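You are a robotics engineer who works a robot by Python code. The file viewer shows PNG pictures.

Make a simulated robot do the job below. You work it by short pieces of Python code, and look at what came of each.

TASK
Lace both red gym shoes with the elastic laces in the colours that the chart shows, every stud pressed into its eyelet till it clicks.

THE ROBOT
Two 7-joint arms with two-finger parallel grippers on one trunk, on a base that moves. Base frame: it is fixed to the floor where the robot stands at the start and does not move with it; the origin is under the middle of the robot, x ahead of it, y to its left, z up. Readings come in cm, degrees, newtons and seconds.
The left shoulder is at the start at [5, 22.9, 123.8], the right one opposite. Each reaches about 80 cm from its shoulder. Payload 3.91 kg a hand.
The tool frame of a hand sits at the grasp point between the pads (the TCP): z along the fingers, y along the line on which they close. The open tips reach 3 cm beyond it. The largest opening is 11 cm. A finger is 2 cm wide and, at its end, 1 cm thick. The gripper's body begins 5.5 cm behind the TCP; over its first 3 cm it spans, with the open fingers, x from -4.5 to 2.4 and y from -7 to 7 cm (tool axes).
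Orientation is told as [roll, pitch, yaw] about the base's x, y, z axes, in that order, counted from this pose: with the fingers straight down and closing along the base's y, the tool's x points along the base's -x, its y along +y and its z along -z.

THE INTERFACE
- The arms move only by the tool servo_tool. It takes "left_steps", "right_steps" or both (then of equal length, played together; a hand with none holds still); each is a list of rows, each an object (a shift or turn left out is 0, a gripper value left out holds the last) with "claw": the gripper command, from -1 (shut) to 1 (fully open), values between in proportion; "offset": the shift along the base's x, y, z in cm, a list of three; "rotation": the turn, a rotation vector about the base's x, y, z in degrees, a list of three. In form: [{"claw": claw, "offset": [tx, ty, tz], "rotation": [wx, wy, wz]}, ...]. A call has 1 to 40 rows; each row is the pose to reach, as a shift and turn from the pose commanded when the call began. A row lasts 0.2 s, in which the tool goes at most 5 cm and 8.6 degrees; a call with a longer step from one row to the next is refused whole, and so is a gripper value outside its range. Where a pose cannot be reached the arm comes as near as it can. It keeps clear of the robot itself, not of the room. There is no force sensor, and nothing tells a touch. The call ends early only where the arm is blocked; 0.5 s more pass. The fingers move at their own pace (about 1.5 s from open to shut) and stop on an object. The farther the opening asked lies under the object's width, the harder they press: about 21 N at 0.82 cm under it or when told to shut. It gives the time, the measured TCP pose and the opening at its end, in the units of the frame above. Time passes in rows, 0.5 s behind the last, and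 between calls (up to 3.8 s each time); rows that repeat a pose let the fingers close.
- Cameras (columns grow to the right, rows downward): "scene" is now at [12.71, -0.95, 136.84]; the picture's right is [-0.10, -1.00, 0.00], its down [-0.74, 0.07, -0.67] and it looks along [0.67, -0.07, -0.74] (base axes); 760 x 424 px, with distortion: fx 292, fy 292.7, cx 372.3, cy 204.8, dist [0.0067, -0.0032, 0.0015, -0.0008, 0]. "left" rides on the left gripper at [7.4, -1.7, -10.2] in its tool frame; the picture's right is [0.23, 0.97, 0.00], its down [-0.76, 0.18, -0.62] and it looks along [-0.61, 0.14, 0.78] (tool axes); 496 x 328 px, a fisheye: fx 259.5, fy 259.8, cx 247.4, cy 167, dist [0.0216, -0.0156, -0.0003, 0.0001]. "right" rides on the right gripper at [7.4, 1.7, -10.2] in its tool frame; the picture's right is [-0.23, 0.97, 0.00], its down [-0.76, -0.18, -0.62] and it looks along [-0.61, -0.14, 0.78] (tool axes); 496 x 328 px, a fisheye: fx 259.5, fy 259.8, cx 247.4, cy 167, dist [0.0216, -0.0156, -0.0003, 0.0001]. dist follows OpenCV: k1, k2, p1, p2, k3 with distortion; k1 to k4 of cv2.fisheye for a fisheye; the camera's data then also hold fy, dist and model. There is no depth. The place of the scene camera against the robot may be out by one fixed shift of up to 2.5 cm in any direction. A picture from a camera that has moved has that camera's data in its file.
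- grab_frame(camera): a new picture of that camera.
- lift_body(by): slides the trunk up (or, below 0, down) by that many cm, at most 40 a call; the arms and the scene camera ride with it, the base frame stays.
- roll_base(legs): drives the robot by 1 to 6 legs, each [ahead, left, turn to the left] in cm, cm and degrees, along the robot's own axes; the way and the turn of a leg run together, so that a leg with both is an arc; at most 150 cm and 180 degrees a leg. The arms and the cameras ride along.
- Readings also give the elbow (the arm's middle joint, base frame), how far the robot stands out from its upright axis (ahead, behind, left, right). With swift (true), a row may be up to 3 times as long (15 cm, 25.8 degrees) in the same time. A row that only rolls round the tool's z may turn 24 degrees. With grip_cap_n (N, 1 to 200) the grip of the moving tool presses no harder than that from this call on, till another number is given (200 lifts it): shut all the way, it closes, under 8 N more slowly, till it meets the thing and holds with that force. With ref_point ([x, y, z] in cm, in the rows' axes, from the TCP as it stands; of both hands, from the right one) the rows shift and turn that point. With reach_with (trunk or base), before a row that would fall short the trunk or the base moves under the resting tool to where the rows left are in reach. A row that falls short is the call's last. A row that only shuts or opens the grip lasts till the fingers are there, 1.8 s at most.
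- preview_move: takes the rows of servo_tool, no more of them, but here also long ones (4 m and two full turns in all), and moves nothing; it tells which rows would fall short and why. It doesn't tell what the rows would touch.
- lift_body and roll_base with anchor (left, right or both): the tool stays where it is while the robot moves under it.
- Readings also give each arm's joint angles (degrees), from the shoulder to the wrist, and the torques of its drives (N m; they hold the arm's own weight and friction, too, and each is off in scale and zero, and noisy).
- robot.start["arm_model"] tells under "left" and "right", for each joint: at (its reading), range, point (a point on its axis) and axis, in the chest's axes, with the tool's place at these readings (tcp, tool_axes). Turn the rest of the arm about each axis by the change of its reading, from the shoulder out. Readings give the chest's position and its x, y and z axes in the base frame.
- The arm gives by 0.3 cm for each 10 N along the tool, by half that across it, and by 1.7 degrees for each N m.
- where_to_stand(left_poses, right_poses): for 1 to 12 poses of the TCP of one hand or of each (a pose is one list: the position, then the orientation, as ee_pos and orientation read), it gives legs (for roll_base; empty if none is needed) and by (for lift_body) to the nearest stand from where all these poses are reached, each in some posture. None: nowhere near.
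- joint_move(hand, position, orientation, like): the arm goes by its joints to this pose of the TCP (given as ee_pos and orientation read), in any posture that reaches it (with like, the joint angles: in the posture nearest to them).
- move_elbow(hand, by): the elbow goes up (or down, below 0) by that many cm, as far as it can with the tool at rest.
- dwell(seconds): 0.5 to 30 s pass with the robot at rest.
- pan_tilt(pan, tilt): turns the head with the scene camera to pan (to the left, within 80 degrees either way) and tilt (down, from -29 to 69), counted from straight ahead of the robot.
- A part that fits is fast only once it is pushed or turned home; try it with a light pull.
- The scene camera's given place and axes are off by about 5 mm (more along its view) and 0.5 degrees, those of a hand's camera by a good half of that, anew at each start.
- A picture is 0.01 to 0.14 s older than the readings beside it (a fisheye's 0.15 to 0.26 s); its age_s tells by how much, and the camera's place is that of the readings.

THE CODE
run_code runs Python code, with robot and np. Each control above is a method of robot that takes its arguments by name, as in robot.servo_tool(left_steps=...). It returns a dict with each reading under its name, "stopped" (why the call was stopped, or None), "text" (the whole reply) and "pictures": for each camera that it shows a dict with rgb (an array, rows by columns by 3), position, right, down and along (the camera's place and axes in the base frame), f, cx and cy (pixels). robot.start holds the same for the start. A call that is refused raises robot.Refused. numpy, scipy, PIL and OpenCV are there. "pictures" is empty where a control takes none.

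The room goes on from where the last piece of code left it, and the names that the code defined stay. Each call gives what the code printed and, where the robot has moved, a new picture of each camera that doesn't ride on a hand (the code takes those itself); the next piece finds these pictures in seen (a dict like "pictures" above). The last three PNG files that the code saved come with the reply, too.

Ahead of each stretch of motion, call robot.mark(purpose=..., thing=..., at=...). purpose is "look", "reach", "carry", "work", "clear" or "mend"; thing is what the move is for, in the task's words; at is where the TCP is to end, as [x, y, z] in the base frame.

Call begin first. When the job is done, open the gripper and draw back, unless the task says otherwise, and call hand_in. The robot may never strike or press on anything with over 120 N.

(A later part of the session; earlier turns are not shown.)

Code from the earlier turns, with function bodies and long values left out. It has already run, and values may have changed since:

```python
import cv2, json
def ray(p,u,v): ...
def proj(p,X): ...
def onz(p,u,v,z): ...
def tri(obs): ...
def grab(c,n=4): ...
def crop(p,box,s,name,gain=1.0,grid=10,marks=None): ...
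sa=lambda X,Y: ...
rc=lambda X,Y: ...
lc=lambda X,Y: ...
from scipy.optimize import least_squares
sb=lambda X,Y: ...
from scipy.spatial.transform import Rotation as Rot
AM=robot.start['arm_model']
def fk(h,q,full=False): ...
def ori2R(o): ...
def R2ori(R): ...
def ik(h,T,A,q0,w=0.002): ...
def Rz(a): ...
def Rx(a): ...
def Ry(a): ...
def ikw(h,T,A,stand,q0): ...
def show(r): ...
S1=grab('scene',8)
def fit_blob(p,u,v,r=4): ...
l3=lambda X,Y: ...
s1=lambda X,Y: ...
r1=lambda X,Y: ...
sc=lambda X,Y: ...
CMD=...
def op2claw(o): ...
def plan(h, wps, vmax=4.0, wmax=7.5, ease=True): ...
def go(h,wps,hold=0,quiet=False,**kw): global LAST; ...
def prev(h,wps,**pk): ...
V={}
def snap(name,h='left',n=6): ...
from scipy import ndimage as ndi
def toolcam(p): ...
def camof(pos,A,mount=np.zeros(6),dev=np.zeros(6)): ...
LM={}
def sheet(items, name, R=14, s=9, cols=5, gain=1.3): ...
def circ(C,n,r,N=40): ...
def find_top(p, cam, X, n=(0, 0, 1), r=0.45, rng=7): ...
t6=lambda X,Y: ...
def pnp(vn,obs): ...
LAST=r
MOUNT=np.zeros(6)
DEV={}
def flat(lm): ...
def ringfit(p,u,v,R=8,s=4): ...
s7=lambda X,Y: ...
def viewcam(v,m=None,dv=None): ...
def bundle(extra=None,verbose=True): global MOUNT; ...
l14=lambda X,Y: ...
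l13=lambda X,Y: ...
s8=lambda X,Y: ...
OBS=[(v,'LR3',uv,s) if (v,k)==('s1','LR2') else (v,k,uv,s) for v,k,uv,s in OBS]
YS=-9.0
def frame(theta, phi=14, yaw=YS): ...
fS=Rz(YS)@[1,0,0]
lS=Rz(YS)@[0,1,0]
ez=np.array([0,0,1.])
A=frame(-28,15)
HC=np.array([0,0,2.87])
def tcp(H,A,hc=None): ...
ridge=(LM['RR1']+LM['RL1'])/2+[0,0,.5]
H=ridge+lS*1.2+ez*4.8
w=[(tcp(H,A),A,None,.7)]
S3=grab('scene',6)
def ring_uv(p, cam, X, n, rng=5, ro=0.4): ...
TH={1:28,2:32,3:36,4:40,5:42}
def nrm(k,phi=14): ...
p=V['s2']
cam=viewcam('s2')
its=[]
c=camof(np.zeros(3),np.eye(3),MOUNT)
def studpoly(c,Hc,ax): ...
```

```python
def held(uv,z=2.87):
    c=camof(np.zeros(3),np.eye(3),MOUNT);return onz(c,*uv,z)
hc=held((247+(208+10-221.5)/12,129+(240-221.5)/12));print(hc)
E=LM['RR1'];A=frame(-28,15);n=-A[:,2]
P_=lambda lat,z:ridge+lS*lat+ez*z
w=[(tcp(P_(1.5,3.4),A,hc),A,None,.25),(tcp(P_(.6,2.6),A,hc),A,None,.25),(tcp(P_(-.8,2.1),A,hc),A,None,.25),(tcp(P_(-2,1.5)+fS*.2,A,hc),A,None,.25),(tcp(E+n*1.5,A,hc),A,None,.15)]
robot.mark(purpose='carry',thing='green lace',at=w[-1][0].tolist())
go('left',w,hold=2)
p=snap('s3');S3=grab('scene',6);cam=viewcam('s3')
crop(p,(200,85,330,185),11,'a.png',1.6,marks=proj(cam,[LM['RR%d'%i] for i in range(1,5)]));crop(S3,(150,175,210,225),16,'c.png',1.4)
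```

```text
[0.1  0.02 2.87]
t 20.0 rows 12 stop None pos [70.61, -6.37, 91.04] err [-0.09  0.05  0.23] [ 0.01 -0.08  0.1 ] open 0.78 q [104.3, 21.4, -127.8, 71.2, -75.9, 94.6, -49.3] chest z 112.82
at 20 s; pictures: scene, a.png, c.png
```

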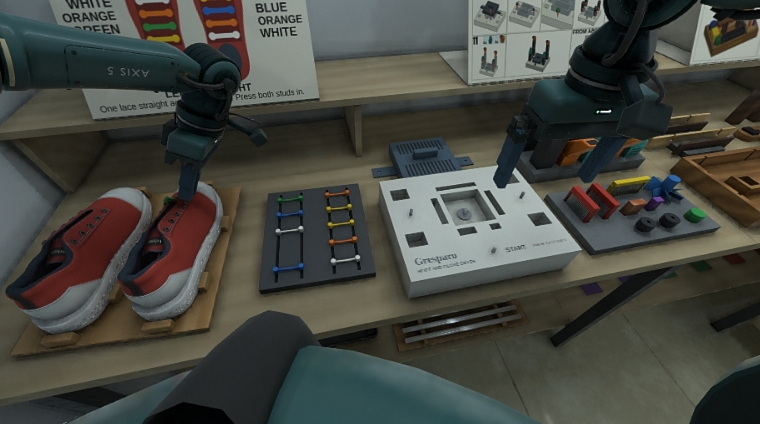

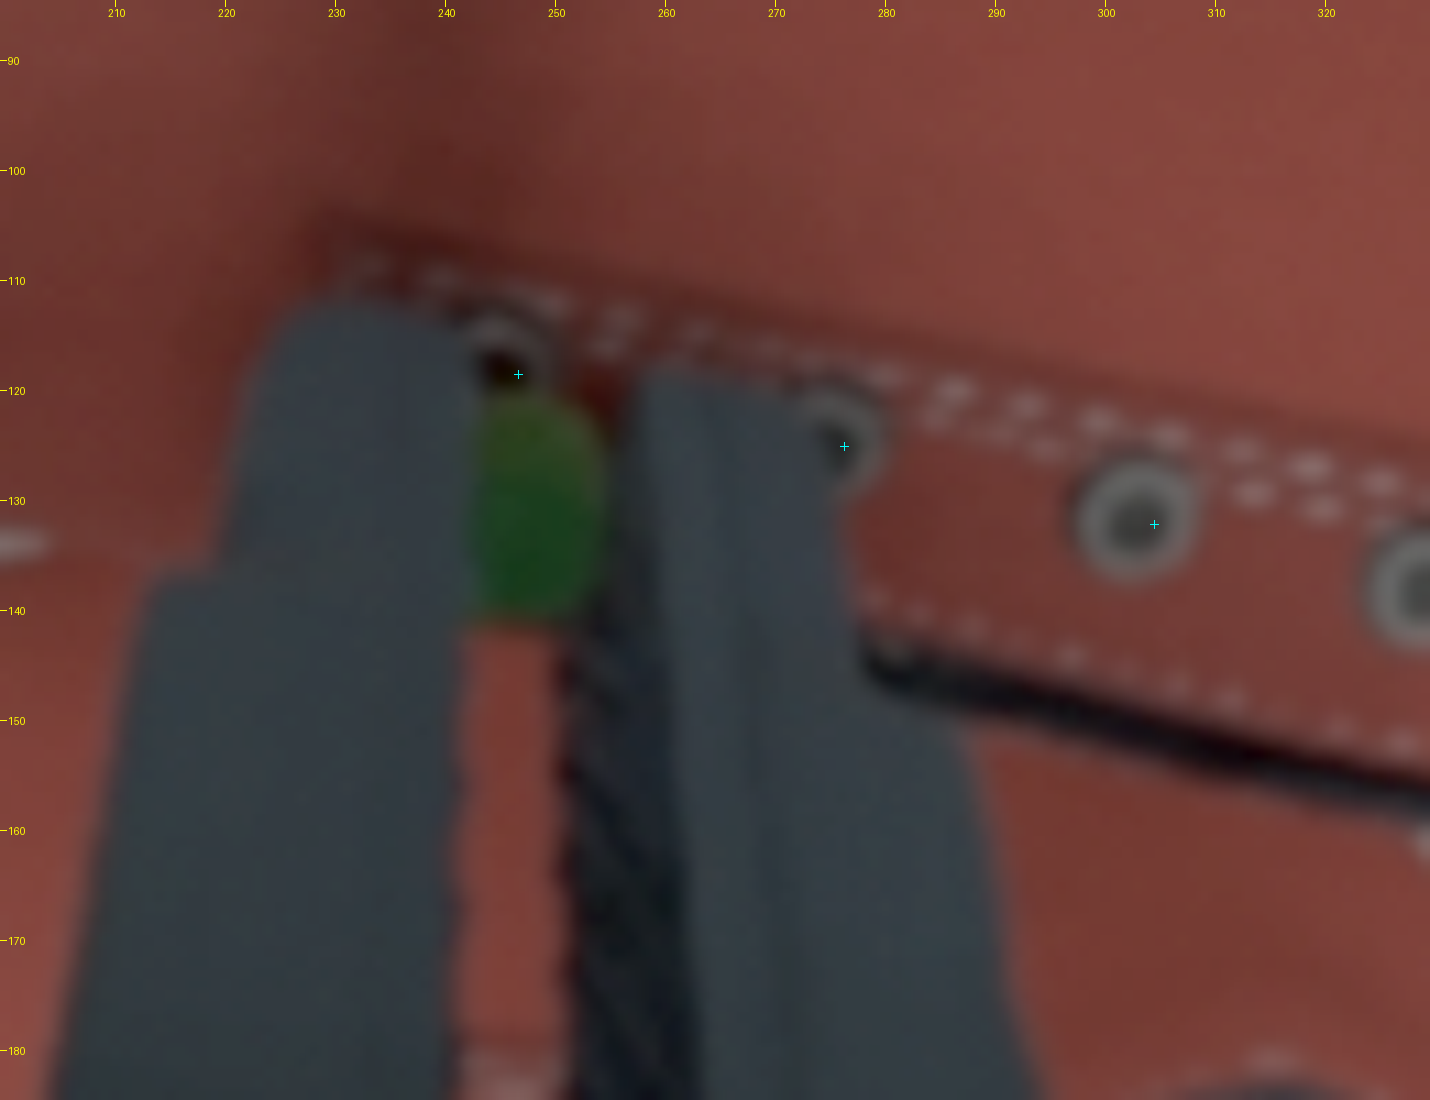

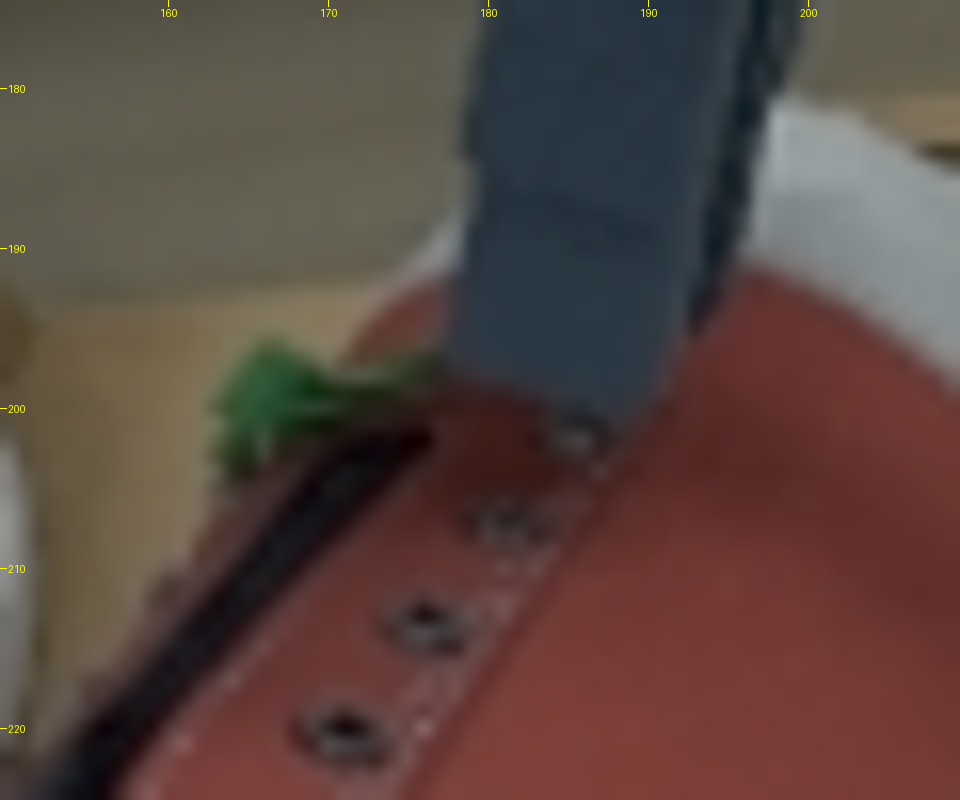

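```python
for k in ['RR3','RR4','RR5']:
    uv,s=ring_uv(p,cam,LM[k],nrm(k));print(k,uv-proj(cam,LM[k])[0],s);OBS.append(('s3',k,uv,.3))
OBS.append(('s3','RR1',np.array([200+502/11-.5,85+366/11-.5]),.4));OBS.append(('s3','RR2',np.array([200+828/11-.5,85+441/11-.5]),.5))
bundle(flat)
def intool(v,X):
    d=DEV.get(v,np.zeros(6));T,A_=V[v]['cmd'];A_=Rot.from_rotvec(np.radians(d[3:])).as_matrix()@A_
    return A_.T@(np.array(X)-T-d[:3])
hc=held((246.7,130.9));print('hc',hc,'eyelet in tool',intool('s3',LM['RR1']),LM['RR1'])
```

```text
RR3 [-1.7 -0.5] 0.2840408312648335
RR4 [-2.1 -0.1] 0.2752414839739734
RR5 [-2.2 -0.2] 0.22281411492728423
mount [ 0.12 -0.04 -0.06 -0.18  0.21 -0.67] rms 0.3463286669846301
L0 [-0.16 -0.06  0.01 -0.04  0.01 -0.03] maxres 0.59
L1 [ 0.03  0.05  0.01  0.11 -0.01  0.03] maxres 0.48
S0 [-0.35  1.03 -0.07 -0.47 -0.24  0.09] maxres 0.65
S1 [ 0.04  0.61  0.11 -0.21 -0.08  0.15] maxres 0.39
s1 [-0.02  0.07 -0.02  0.04  0.02 -0.09] maxres 0.22
s2 [ 0.07 -0.1  -0.04  0.01 -0.04  0.02] maxres 0.16
s3 [-0.05 -0.04  0.05  0.01 -0.01  0.11] maxres 0.23
t1 [-0.05  0.13 -0.2   0.07  0.11  0.05] maxres 0.28
t2b [ 0.02  0.    0.01 -0.02 -0.02  0.01] maxres 0.14
hc [0.07 0.03 2.87] eyelet in tool [ 0.05 -0.07  4.49] [70.01 -4.27 86.99]
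at 20 s; pictures: none, as the robot has not moved
```

```python
def jac(q,h='left'):
    T,A_,pts=fk(h,q,True);J=np.zeros((6,7))
    for i in range(7):
        q2=np.array(q,float);q2[i]+=.01;T2,A2=fk(h,q2)
        J[:3,i]=(T2-T)/100/np.radians(.01);J[3:,i]=Rot.from_matrix(A2@A_.T).as_rotvec()/np.radians(.01)
    return J
def force(r,r0):
    # force that the tool puts on the room, in tool axes, against the reading r0
    q=r['left_joint angles'];J=jac(q);T,A_=fk('left',q)
    d=np.array(r['left_joint torques'])-np.array(r0['left_joint torques'])
    tip=A_@[0,0,.033];Jt=J[:3]+np.cross(J[3:].T,tip).T
    W=1/np.array([.4,.4,.3,.3,.08,.08,.05])
    F=np.linalg.lstsq(Jt.T*W[:,None],d*W,rcond=None)[0];return A_.T@F
r0=LAST;T0=CMD['left'][0].copy();A=CMD['left'][1]
base=T0+A@[-.02,-.10,1.20]
robot.mark(purpose='work',thing='green lace, right stud',at=(base+A@[0,0,.4]).tolist())
its=[]
r=go('left',[(base+A@[0,0,-.7],A,None),(base+A@[0,0,-.3],A,None)],hold=1,quiet=True)
print(-.3,force(r,r0),A.T@(np.array(r['left_ee_pos'])-CMD['left'][0]),r['left_joint torques'],r0['left_joint torques']);its.append((snap('p0'),'-.3',(262,130)))
for d in [0,.25]:
    r=go('left',[(base+A@[0,0,d],A,None)],hold=1,quiet=True)
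    print(d,force(r,r0),A.T@(np.array(r['left_ee_pos'])-CMD['left'][0]),r['left_joint torques'],r['left_opening']);its.append((snap('p%s'%d),str(d),(262,130)))
sheet([(V['s3'],'pre',(262,130))]+its,'a.png',R=45,s=7,cols=2,gain=1.7)
S3=grab('scene',6);crop(S3,(150,175,210,225),16,'c.png',1.4)
```

```text
-0.3 [-0.79 -1.81  4.86] [-0.08  0.09 -0.12] [13.49, 0.7, 3.09, -2.18, -0.66, 0.2, 0.03] [15.74, -0.12, 4.44, -1.45, -0.27, 0.36, 0.03]
0 [ 0.48 -1.47  6.54] [-0.11  0.24 -0.24] [12.64, 1.15, 2.91, -1.58, -0.38, 0.05, -0.01] 0.76
0.25 [ 2.43 -2.85  7.54] [ 0.    0.09 -0.37] [11.75, 0.37, 3.16, -1.51, -0.27, -0.45, 0.08] 0.76
at 22 s; pictures: scene, a.png, c.png
```

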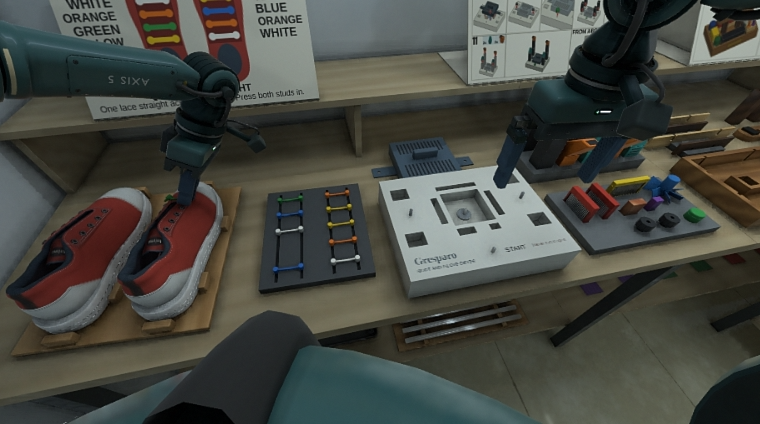

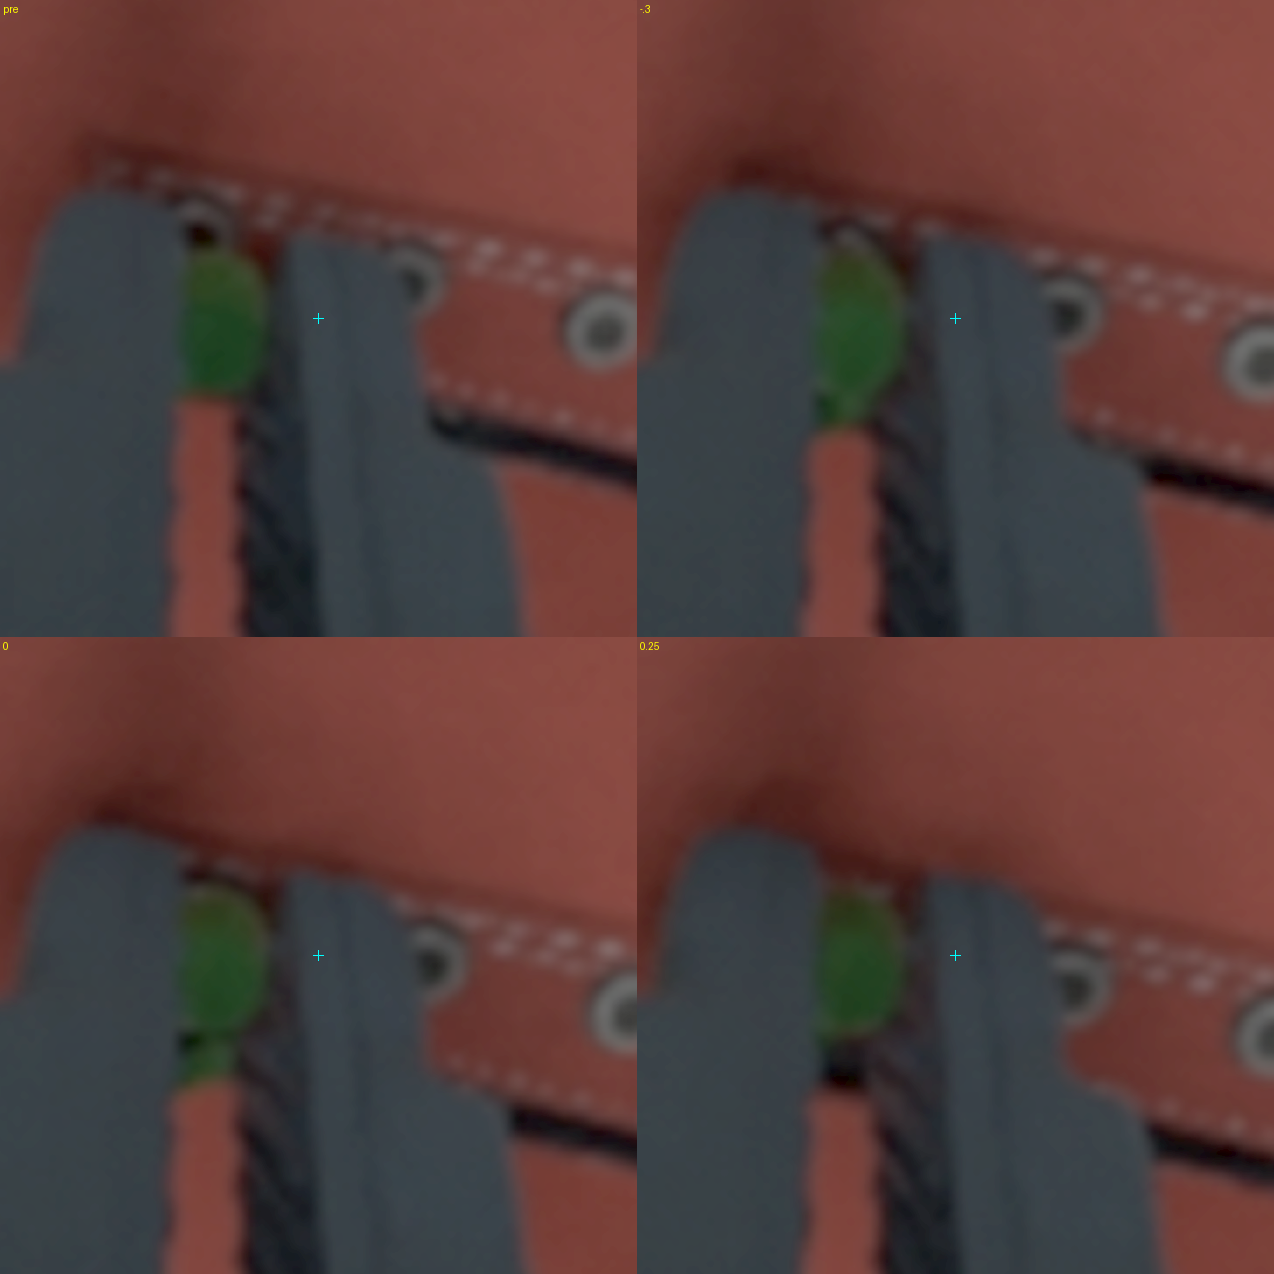

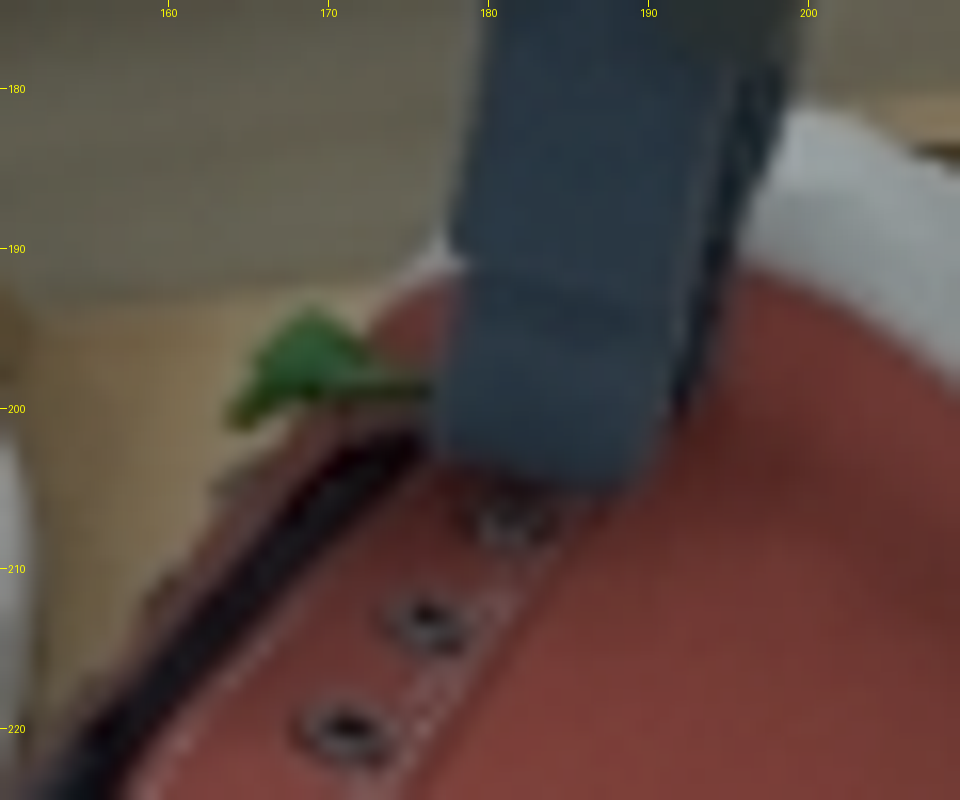

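```python
def locate(v,keys,rng=6,sig=(.25,.25,.35,.2,.2,.2),show=False):
    p=V[v];DEV[v]=np.zeros(6);cam=viewcam(v);obs=[]
    for k in keys:
        uv,s=ring_uv(p,cam,LM[k],nrm(k),rng=rng);obs.append(uv)
        if show: print(k,uv-proj(cam,LM[k])[0],round(s,2))
    obs=np.array(obs);A_=p['cmd'][1]
    def f(d): return np.r_[((proj(viewcam(v,dv=d),[LM[k] for k in keys])-obs)/.25).ravel(),A_.T@d[:3]/np.array(sig[:3]),d[3:]/np.array(sig[3:])]
    r=least_squares(f,np.zeros(6));DEV[v]=r.x;return r.x
for v in ['s3','p0','p0.25']:
    locate(v,['RR3','RR4','RR5'],show=True);print(v,intool(v,LM['RR1']),V[v]['cmd'][1].T@(LM['RR1']-V[v]['cmd'][0]))
```

```text
RR3 [-1.2 -0.2] 0.28
RR4 [-1.4  0. ] 0.27
RR5 [-1.5 -0.1] 0.22
s3 [ 0.01 -0.04  4.56] [ 0.08 -0.01  4.44]
RR3 [-2.5 -3.8] 0.29
RR4 [-3.2 -3.6] 0.28
RR5 [-3.4 -3.4] 0.23
p0 [0.06 0.03 3.71] [0.1  0.09 3.24]
RR3 [-2.1 -2.5] 0.29
RR4 [-2.6 -2.5] 0.28
RR5 [-2.7 -2.2] 0.23
p0.25 [0.06 0.04 3.31] [0.1  0.09 2.99]
at 22 s; pictures: none, as the robot has not moved
```

```python
for d in [.45,-.25]:
    r=go('left',[(base+A@[0,0,d],A,None,.1)],hold=2,quiet=True)
    v='q%s'%d;snap(v);locate(v,['RR3','RR4','RR5'])
    print(d,force(r,r0),intool(v,LM['RR1']),V[v]['cmd'][1].T@(LM['RR1']-V[v]['cmd'][0]),r['left_opening'])
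sheet([(V[v],v,(262,130)) for v in['q0.45','q-0.25']],'a.png',R=45,s=7,cols=2,gain=1.7)
S3=grab('scene',6);crop(S3,(150,175,210,225),16,'c.png',1.4)
```

```text
0.45 [ 1.66 -2.78 10.61] [0.03 0.06 3.33] [0.1  0.09 2.79] 0.76
-0.25 [-1.42 -0.39 -3.2 ] [-0.01  0.09  3.42] [0.1  0.09 3.49] 0.76
at 24 s; pictures: scene, a.png, c.png
```

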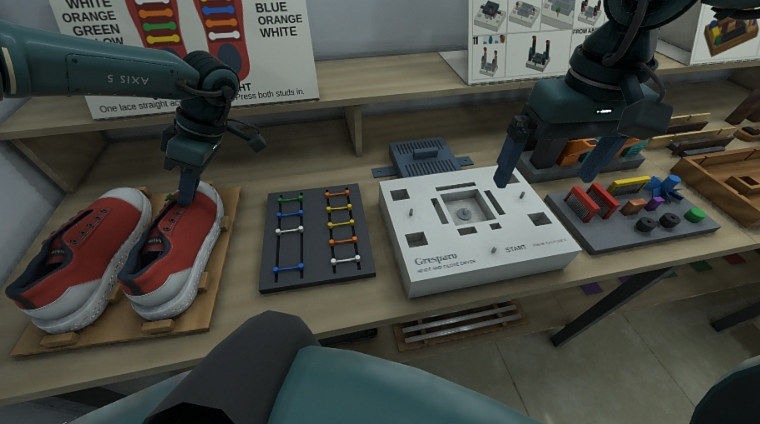

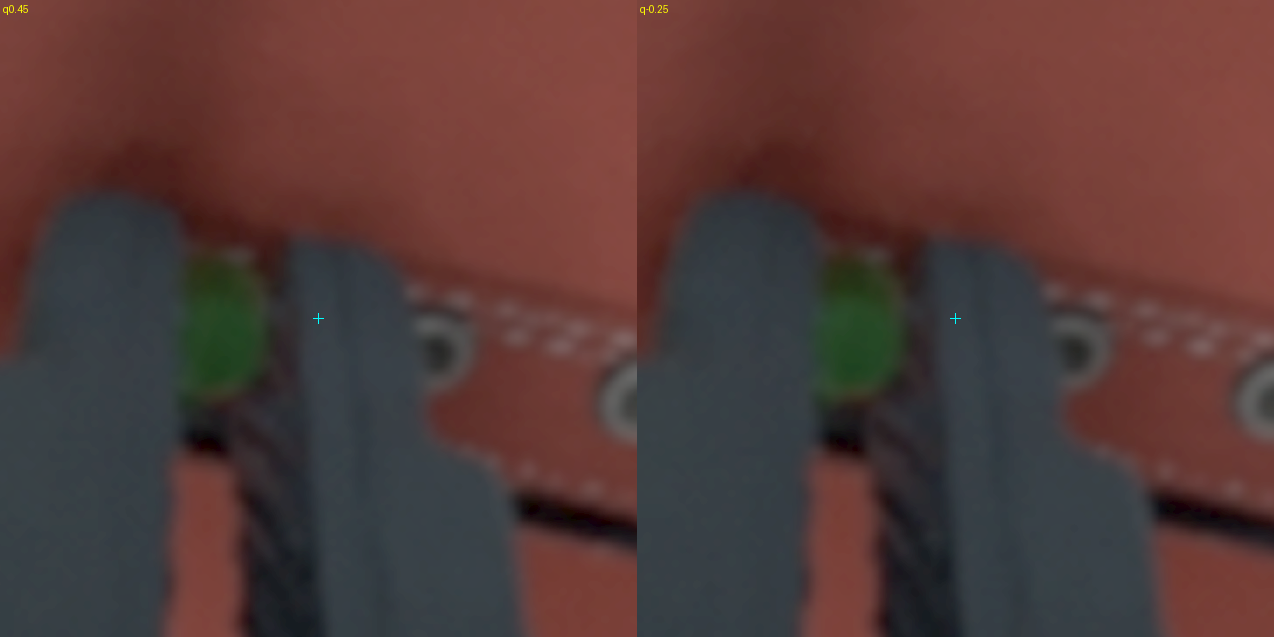

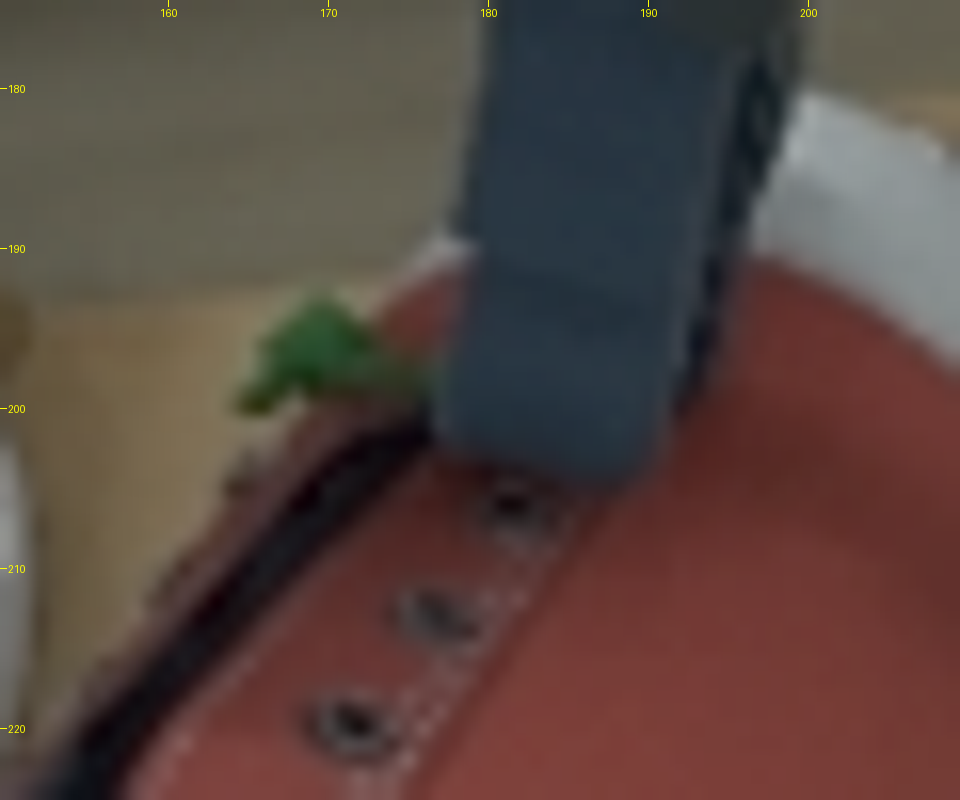

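```python
robot.mark(purpose='clear',thing='green lace, right stud',at=(base+A@[0,0,-2]).tolist())
go('left',[(base+A@[0,0,.02],A,None),(base+A@[0,0,.02],A,1.5)],quiet=True)
A2=frame(5,10);H=ridge+lS*3.0+fS*1.0+ez*3.5
robot.mark(purpose='reach',thing='green lace, left stud',at=tcp(H,A2).tolist())
go('left',[(base+A@[0,0,-1.8],A,1.8,.4),(tcp(H,A2),A2,3.0)],hold=2)
p=snap('s4');S4=grab('scene',6);cam=viewcam('s4')
crop(p,(180,40,340,170),9,'a.png',1.5,marks=proj(cam,[LM[s+'%d'%i] for i in range(1,5) for s in['RR','RL']]));crop(S4,(150,175,210,225),16,'c.png',1.4)
```

```text
t 27.6 rows 9 stop None pos [72.18, 0.69, 93.6] err [-0.16  0.23 -0.04] [-0.19 -0.11  0.04] open 2.98 q [105.4, 46.5, -117.2, 74.0, -66.2, 84.6, -64.9] chest z 112.9
at 28 s; pictures: scene, a.png, c.png
```

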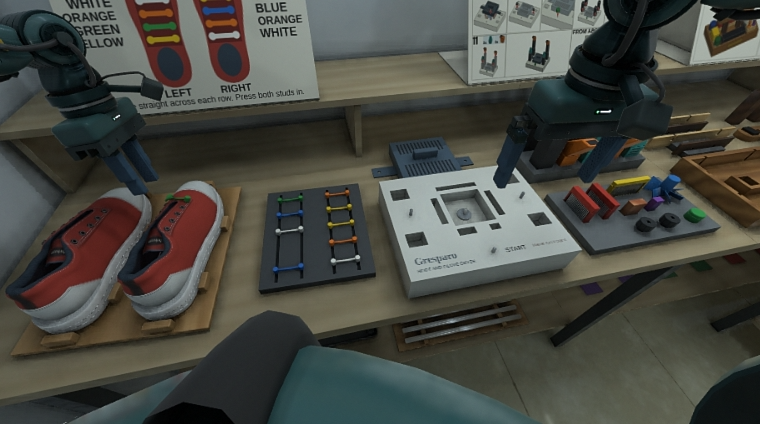

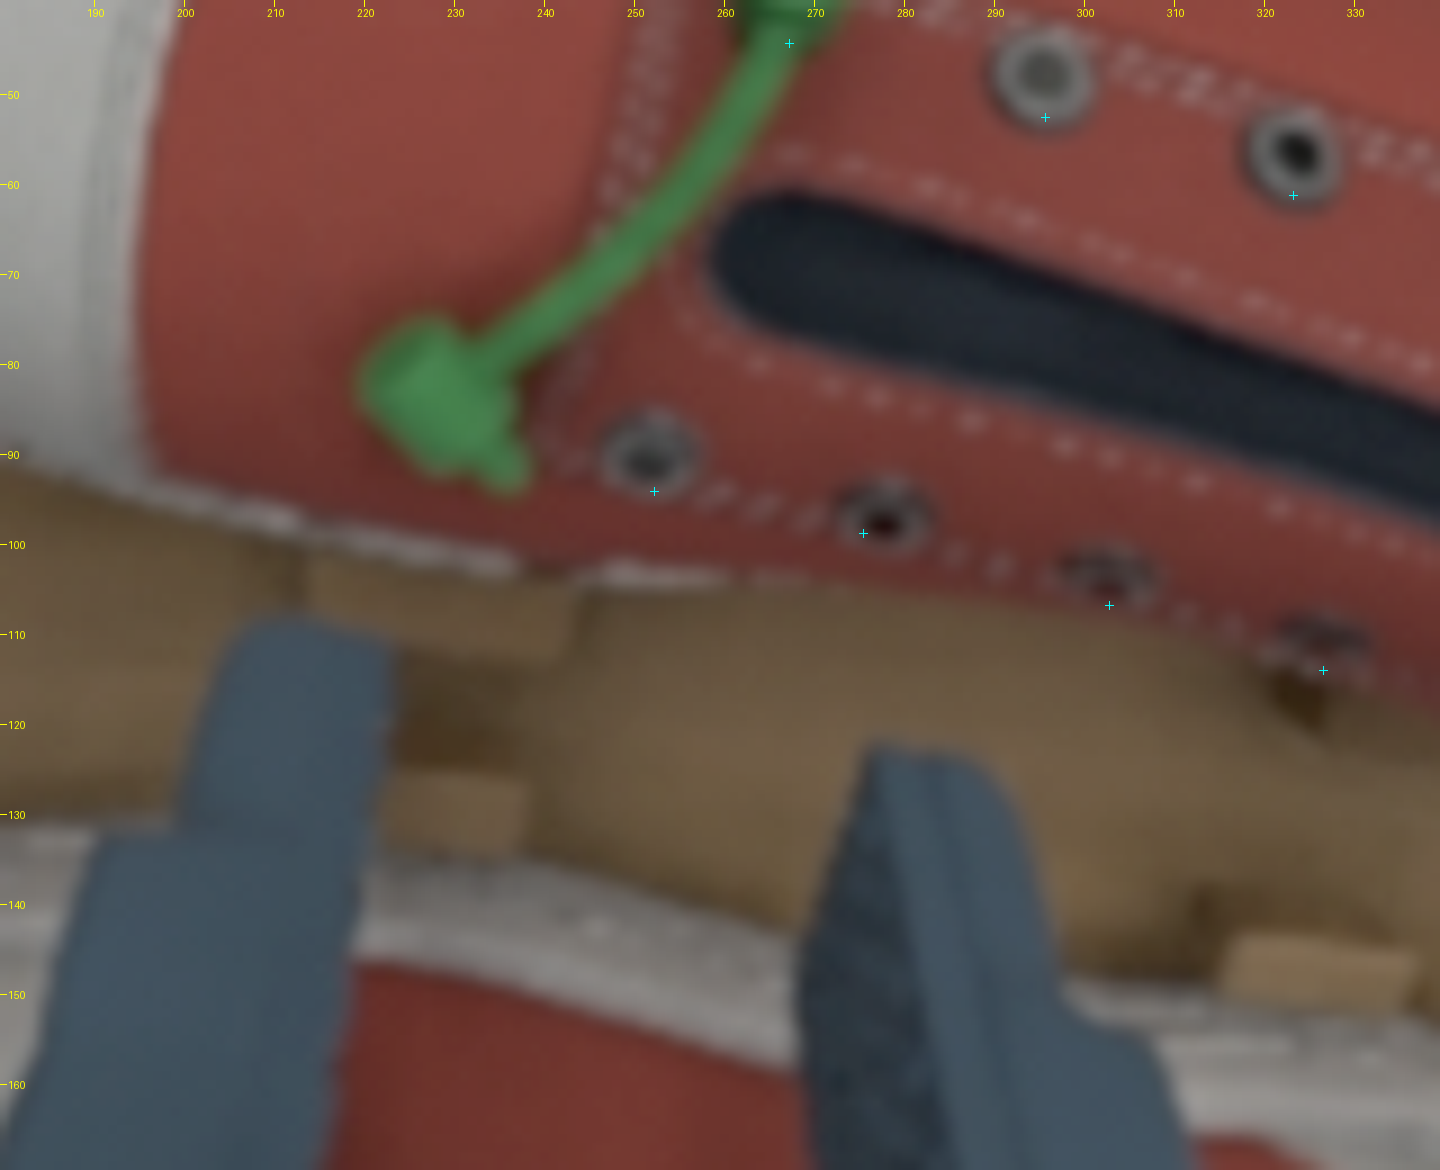

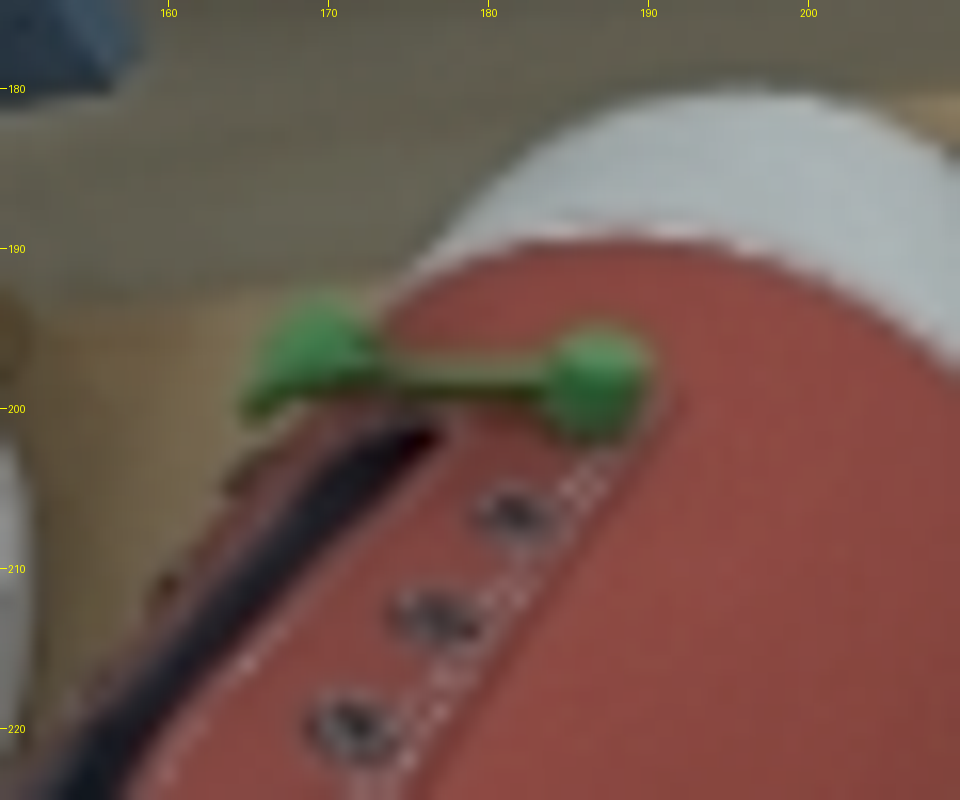

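```python
from scipy.optimize import minimize
SD=dict(r=.45,h=.8,pr=.17,pl=.55)
def unit(v): v=np.array(v,float);return v/np.linalg.norm(v)
def stud_hulls(cam,C,a,sd=None):
    sd=sd or SD;a=unit(a);C=np.array(C,float)
    h=np.vstack([circ(C-a*sd['h']/2,a,sd['r'],24),circ(C+a*sd['h']/2,a,sd['r'],24)])
    e=sd['h']/2+sd['pl']
    p=np.vstack([circ(C,a,sd['pr'],12),circ(C+a*(e-.1),a,sd['pr'],12),circ(C+a*e,a,sd['pr']*.5,12)])
    return [cv2.convexHull(proj(cam,x).astype(np.float32))[:,0] for x in(h,p)]
def dense(poly,step=.25):
    out=[]
    for a,b in zip(poly,np.roll(poly,-1,0)):
        n=max(1,int(np.linalg.norm(b-a)/step));out+=[a+(b-a)*t/n for t in range(n)]
    return np.array(out)
def stud_outline(cam,C,a,sd=None):
    a=unit(a);sd=sd or SD
    return [dense(h,.5) for h in stud_hulls(cam,C,a,sd)]+[proj(cam,circ(np.array(C)-a*sd['h']/2,a,sd['r'],24))]
# re-locate the shifted right shoe in this view and the scene
cam=viewcam('s4');p=V['s4']
for k in ['RR2','RR3','RR4','RR5','RL1','RL2','RL3','RL4']:
    uv,s=ring_uv(p,cam,LM[k],nrm(k),rng=6);print(k,uv,uv-proj(cam,LM[k])[0],round(s,2))
Sc=viewcam('S1')
for k in ['RR2','RR3','RR4','RR5','LR1','LR3','LR5']:
    a,_=ring_uv(S1,Sc,LM[k],nrm(k),rng=1.5);b,_=ring_uv(S4,Sc,LM[k],nrm(k),rng=1.5);print(k,b-a)
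s9=lambda X,Y:(180+X/9-.5,40+Y/9-.5);s16=lambda X,Y:(150+X/16-.5,175+Y/16-.5)
tip,e1=tri([(cam,*s9(518,482)),(Sc,*s16(247,413))]);C,e2=tri([(cam,*s9(436,392)),(Sc,*s16(318,355))])
print(tip,e1,C,e2,unit(tip-C),np.linalg.norm(tip-C))
a=unit(tip-C)
sheet([(p,'hand',proj(cam,C)[0],stud_outline(cam,C,a)),(S4,'scene',proj(Sc,C)[0],stud_outline(Sc,C,a))],'a.png',R=16,s=20,cols=2,gain=1.5)
```

```text
RR2 [295.46  48.19] [-0.2 -4.4] 0.29
RR3 [323.34  56.95] [ 0.1 -4.3] 0.28
RR4 [349.28  66.33] [ 0.2 -3.7] 0.25
RR5 [371.61  75.05] [ 0.3 -3.3] 0.22
RL1 [251.77  90.06] [-0.5 -4. ] 0.24
RL2 [277.93  97.12] [ 2.5 -1.7] 0.18
RL3 [303.45 102.96] [ 0.7 -3.8] 0.12
RL4 [327.21 110.29] [ 0.6 -3.7] 0.09
RR2 [0.4 0. ]
RR3 [1.5 0.8]
RR4 [ 0.4 -0.1]
RR5 [ 0.5 -0.3]
LR1 [0.3 0.5]
LR3 [0.3 0.5]
LR5 [0.1 0.2]
[71.7  -0.59 86.66] [0.05, 0.05] [72.39 -1.3  86.72] [0.1, 0.1] [-0.69  0.72 -0.06] 0.9830103848895667
at 28 s; pictures: a.png
```

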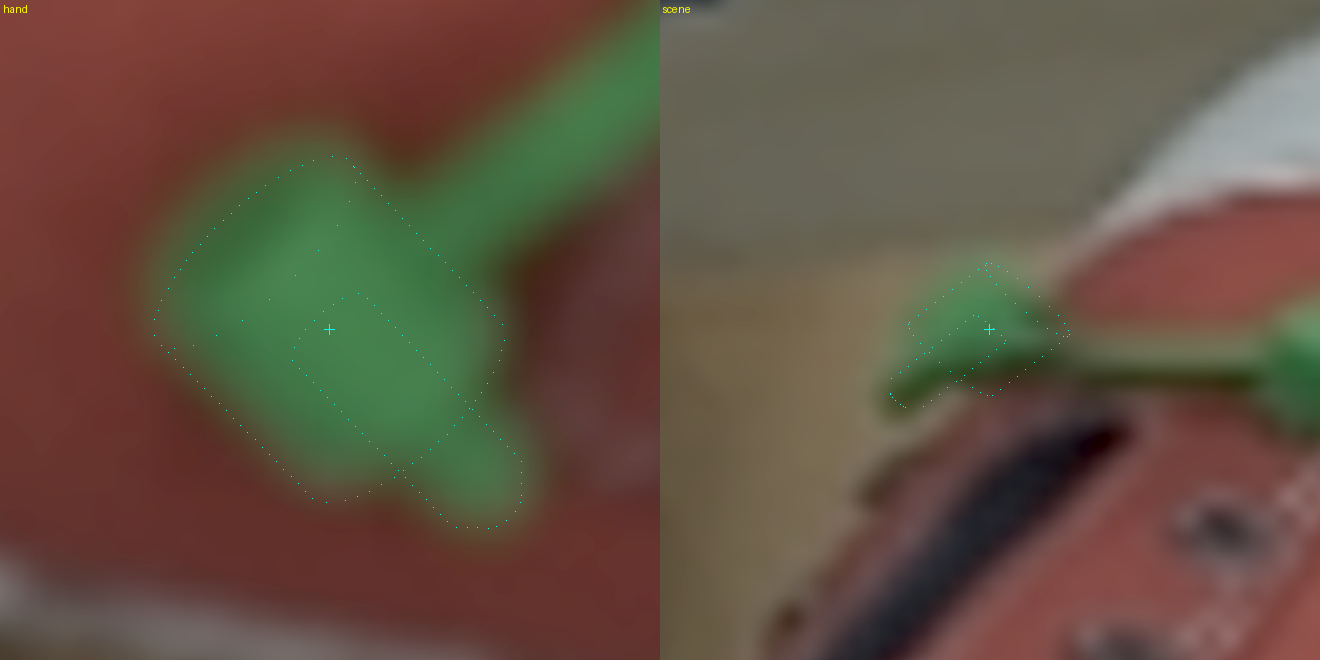

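```python
crop(V['t2b'],(360,0,496,290),4,'a.png',1.6,grid=20)
crop(V['s4'],(0,0,496,328),3,'b.png',1.5,grid=20)
crop(V['t1'],(0,0,496,328),3,'c.png',1.5,grid=20)
```

```text
at 28 s; pictures: a.png, b.png, c.png
```

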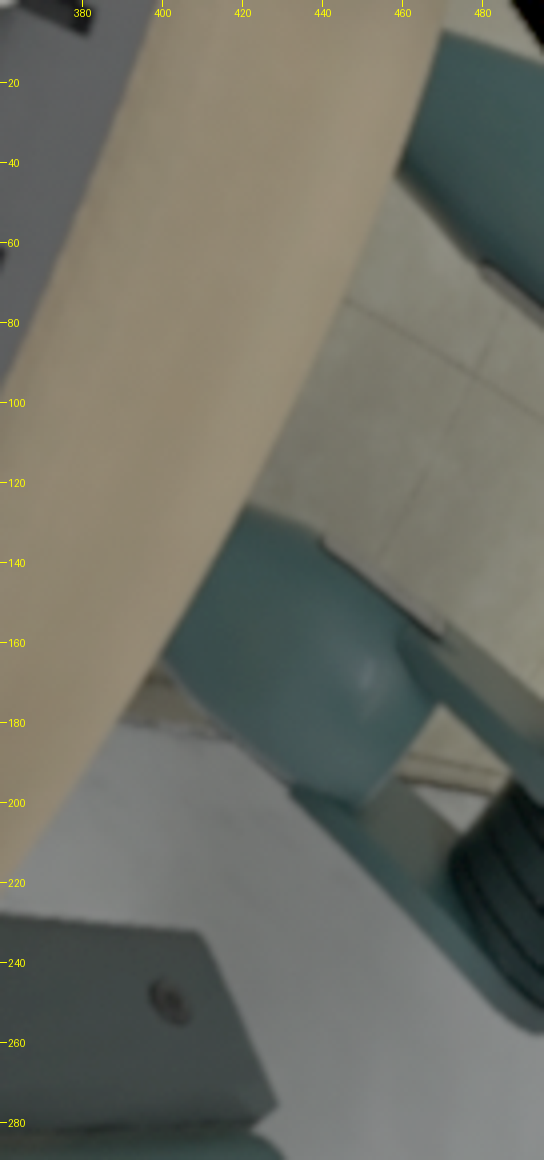

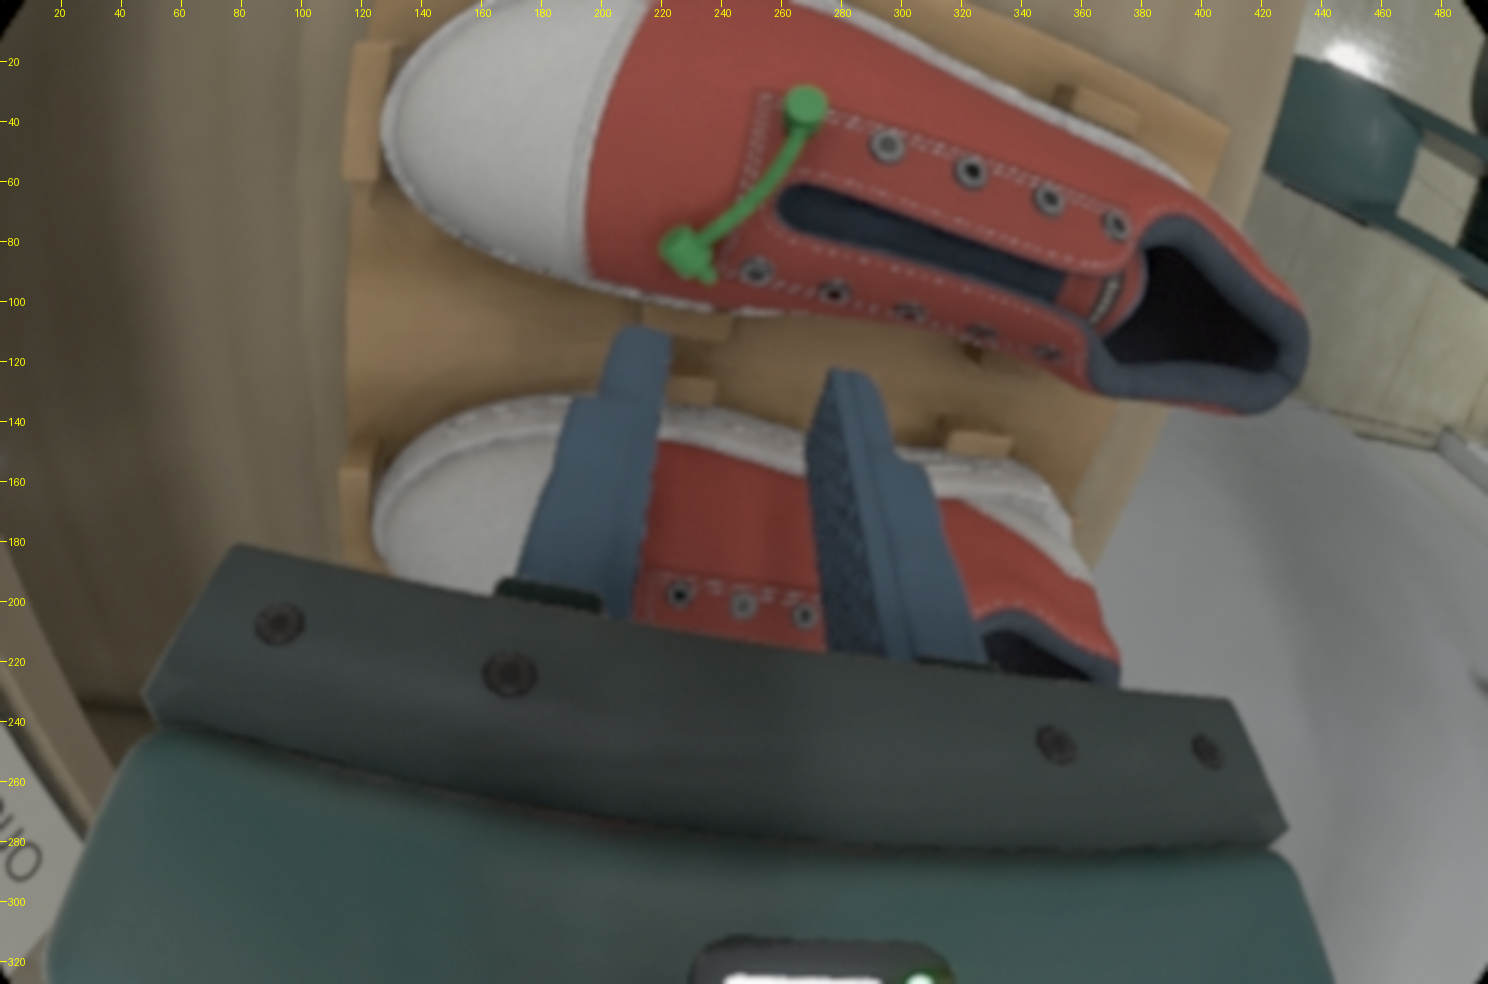

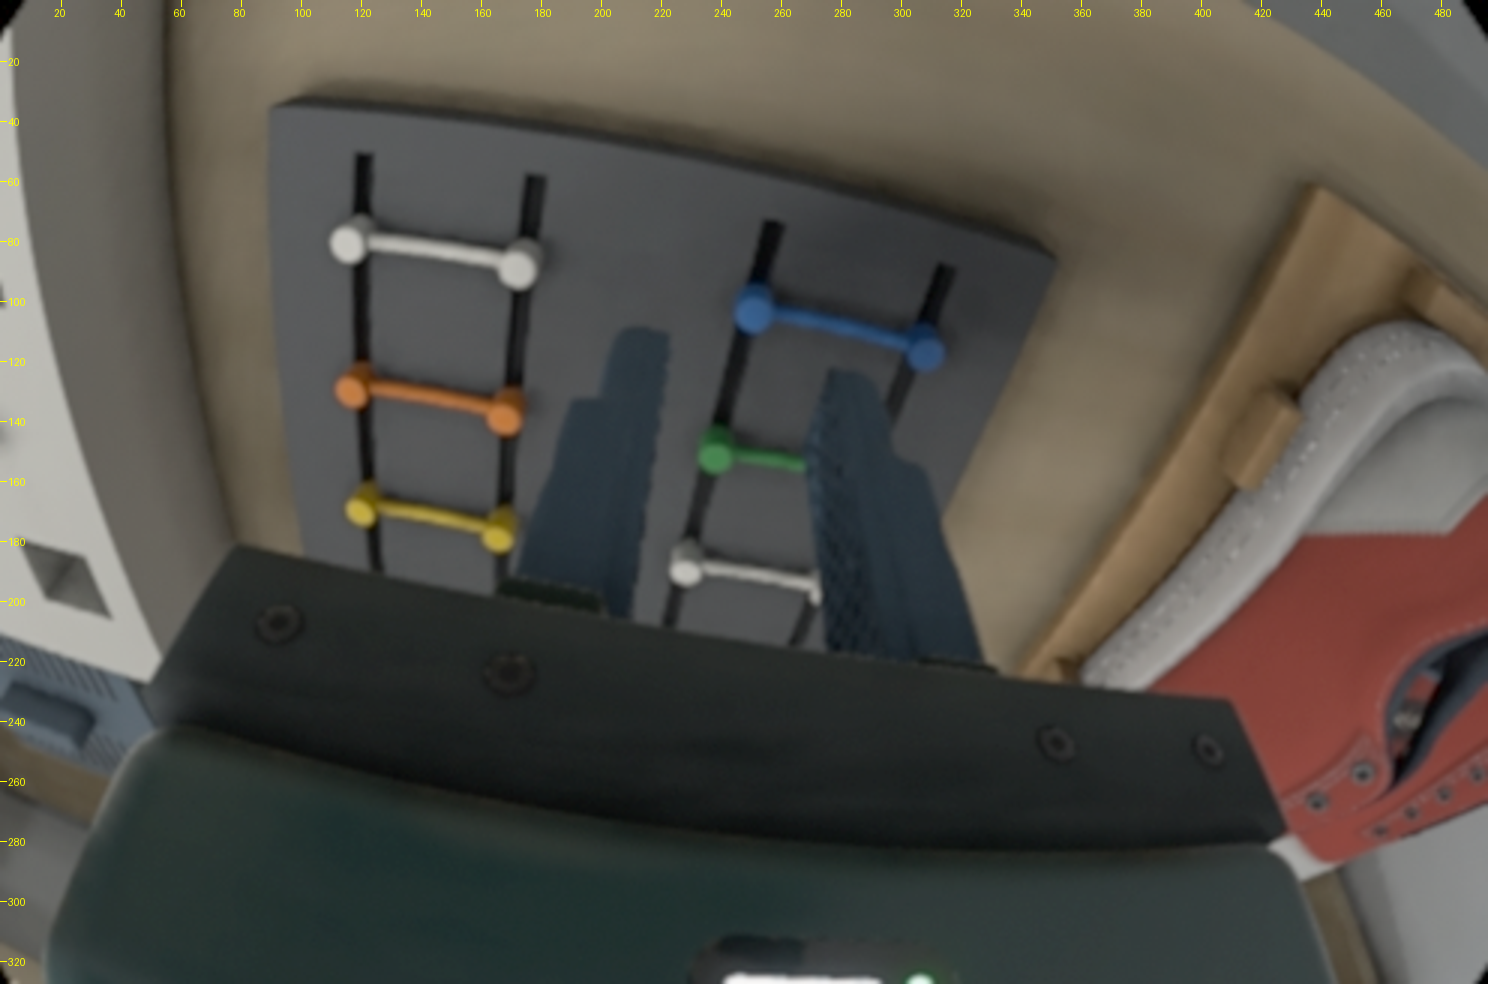

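```python
print(LAST['stands out'],LAST['left_elbow'],LAST['right_elbow'],LAST['right_joint angles'])
c2=viewcam('t2b');c4=viewcam('s4')
print('knee notch',tri([(c2,360+440/4,705/4),(c4,1422/3,135/3)]),tri([(c2,360+362/4,800/4),(c4,1398/3,215/3)]))
S0v=viewcam('S0');S1v=viewcam('S1')
print('chart corner R',tri([(S0v,453,104.5),(S1v,317.5,98.5)]))
print('support foot',tri([(S0v,933/2,303/2),(S1v,718/2,313/2)]), 'left support foot',tri([(S0v,528/2,287/2),(S1v,140/2,386/2)]))
for u,v in [(20,275),(300,243),(700,205)]: print('shelf edge',[onz(S1v,u/2,v/2,z) for z in (92,)])
print('support top',tri([(S0v,958/2,228/2),(S1v,722/2,212/2)]))
for u,v in [(140,390),(70,470),(5,545)]: print('table left edge',onz(S1v,u/2,v/2,78.4))
for u,v in [(350,270),(365,230)]: print('wall/table in s4',onz(c4,*l3(1093,560),78.4),onz(c4,*l3(1165,420),78.4))
print('wall floor s4',onz(c4,*l3(1310,405),0),onz(c4,*l3(1440,440),0))
```

```text
[59.8, 29.5, 51.0, 53.3] [50.47, 17.21, 118.06] [22.03, -68.93, 130.37] [-28.9, 130.6, 28.2, 117.5, -60.9, 68.7, -138.0]
knee notch (array([ 17.73, -11.18,  68.77]), [0.04, 0.04]) (array([17.72, -4.51, 68.26]), [0.18, 0.18])
chart corner R (array([ 83.05, -31.33,  95.92]), [0.11, 0.11])
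support foot (array([ 83.73, -39.65,  78.93]), [0.26, 0.26]) left support foot (array([88.33, 23.44, 81.28]), [1.26, 1.26])
shelf edge [array([92.37, 27.21, 92.  ])]
shelf edge [array([90.73,  2.59, 92.  ])]
shelf edge [array([ 86.52, -38.79,  92.  ])]
support top (array([ 86.4, -41.3,  90.8]), [0.01, 0.01])
table left edge [89.42 25.11 78.4 ]
table left edge [78.72 27.59 78.4 ]
table left edge [70.68 29.43 78.4 ]
wall/table in s4 [48.75 16.56 78.4 ] [47.59  7.95 78.4 ]
wall/table in s4 [48.75 16.56 78.4 ] [47.59  7.95 78.4 ]
wall floor s4 [-83.37  47.96   0.  ] [-163.48   57.01    0.  ]
at 28 s; pictures: none, as the robot has not moved
```

```python
rng=np.random.default_rng(0)
def pose(H,theta,phi,yaw=YS): A_=frame(theta,phi,yaw);return np.array(H)-A_@HC,A_
PR=[pose(LM['B1R'],0,0,-8),pose(LM['A1R'],0,0,-8),pose(LM['A5R'],0,0,-8),pose(LM['LR1'],-28,12),pose(LM['LR5'],-42,12),pose(LM['RR5'],-42,12),pose([64,-8,101],0,0)]
PL=[pose(LM['LL1'],20,12),pose(LM['LL5'],24,12),pose(LM['RL1'],28,12),pose(LM['RL5'],42,12),pose([64,-7,97.3],75,0),pose([64,-7,97.3],60,0)]
st=(22,-14,4,112)
sols=[]
for i in range(14):
    lo,hi=np.array(AM['right']['range']).T
    q,e,pts=ikw('right',*PR[3],st,rng.uniform(lo,hi))
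    if e<.3: print(q.round(0),pts[3].round(0))
```

```text
[ 102.  -20. -139.   44.   -9.   50.  137.] [ 56. -23. 116.]
[  63.  -20.  -41.   44. -127.   85.  152.] [ 54. -23. 100.]
[ 66. -17. -50.  44.  62. -82. -26.] [ 55. -24. 101.]
at 28 s; pictures: none, as the robot has not moved
```

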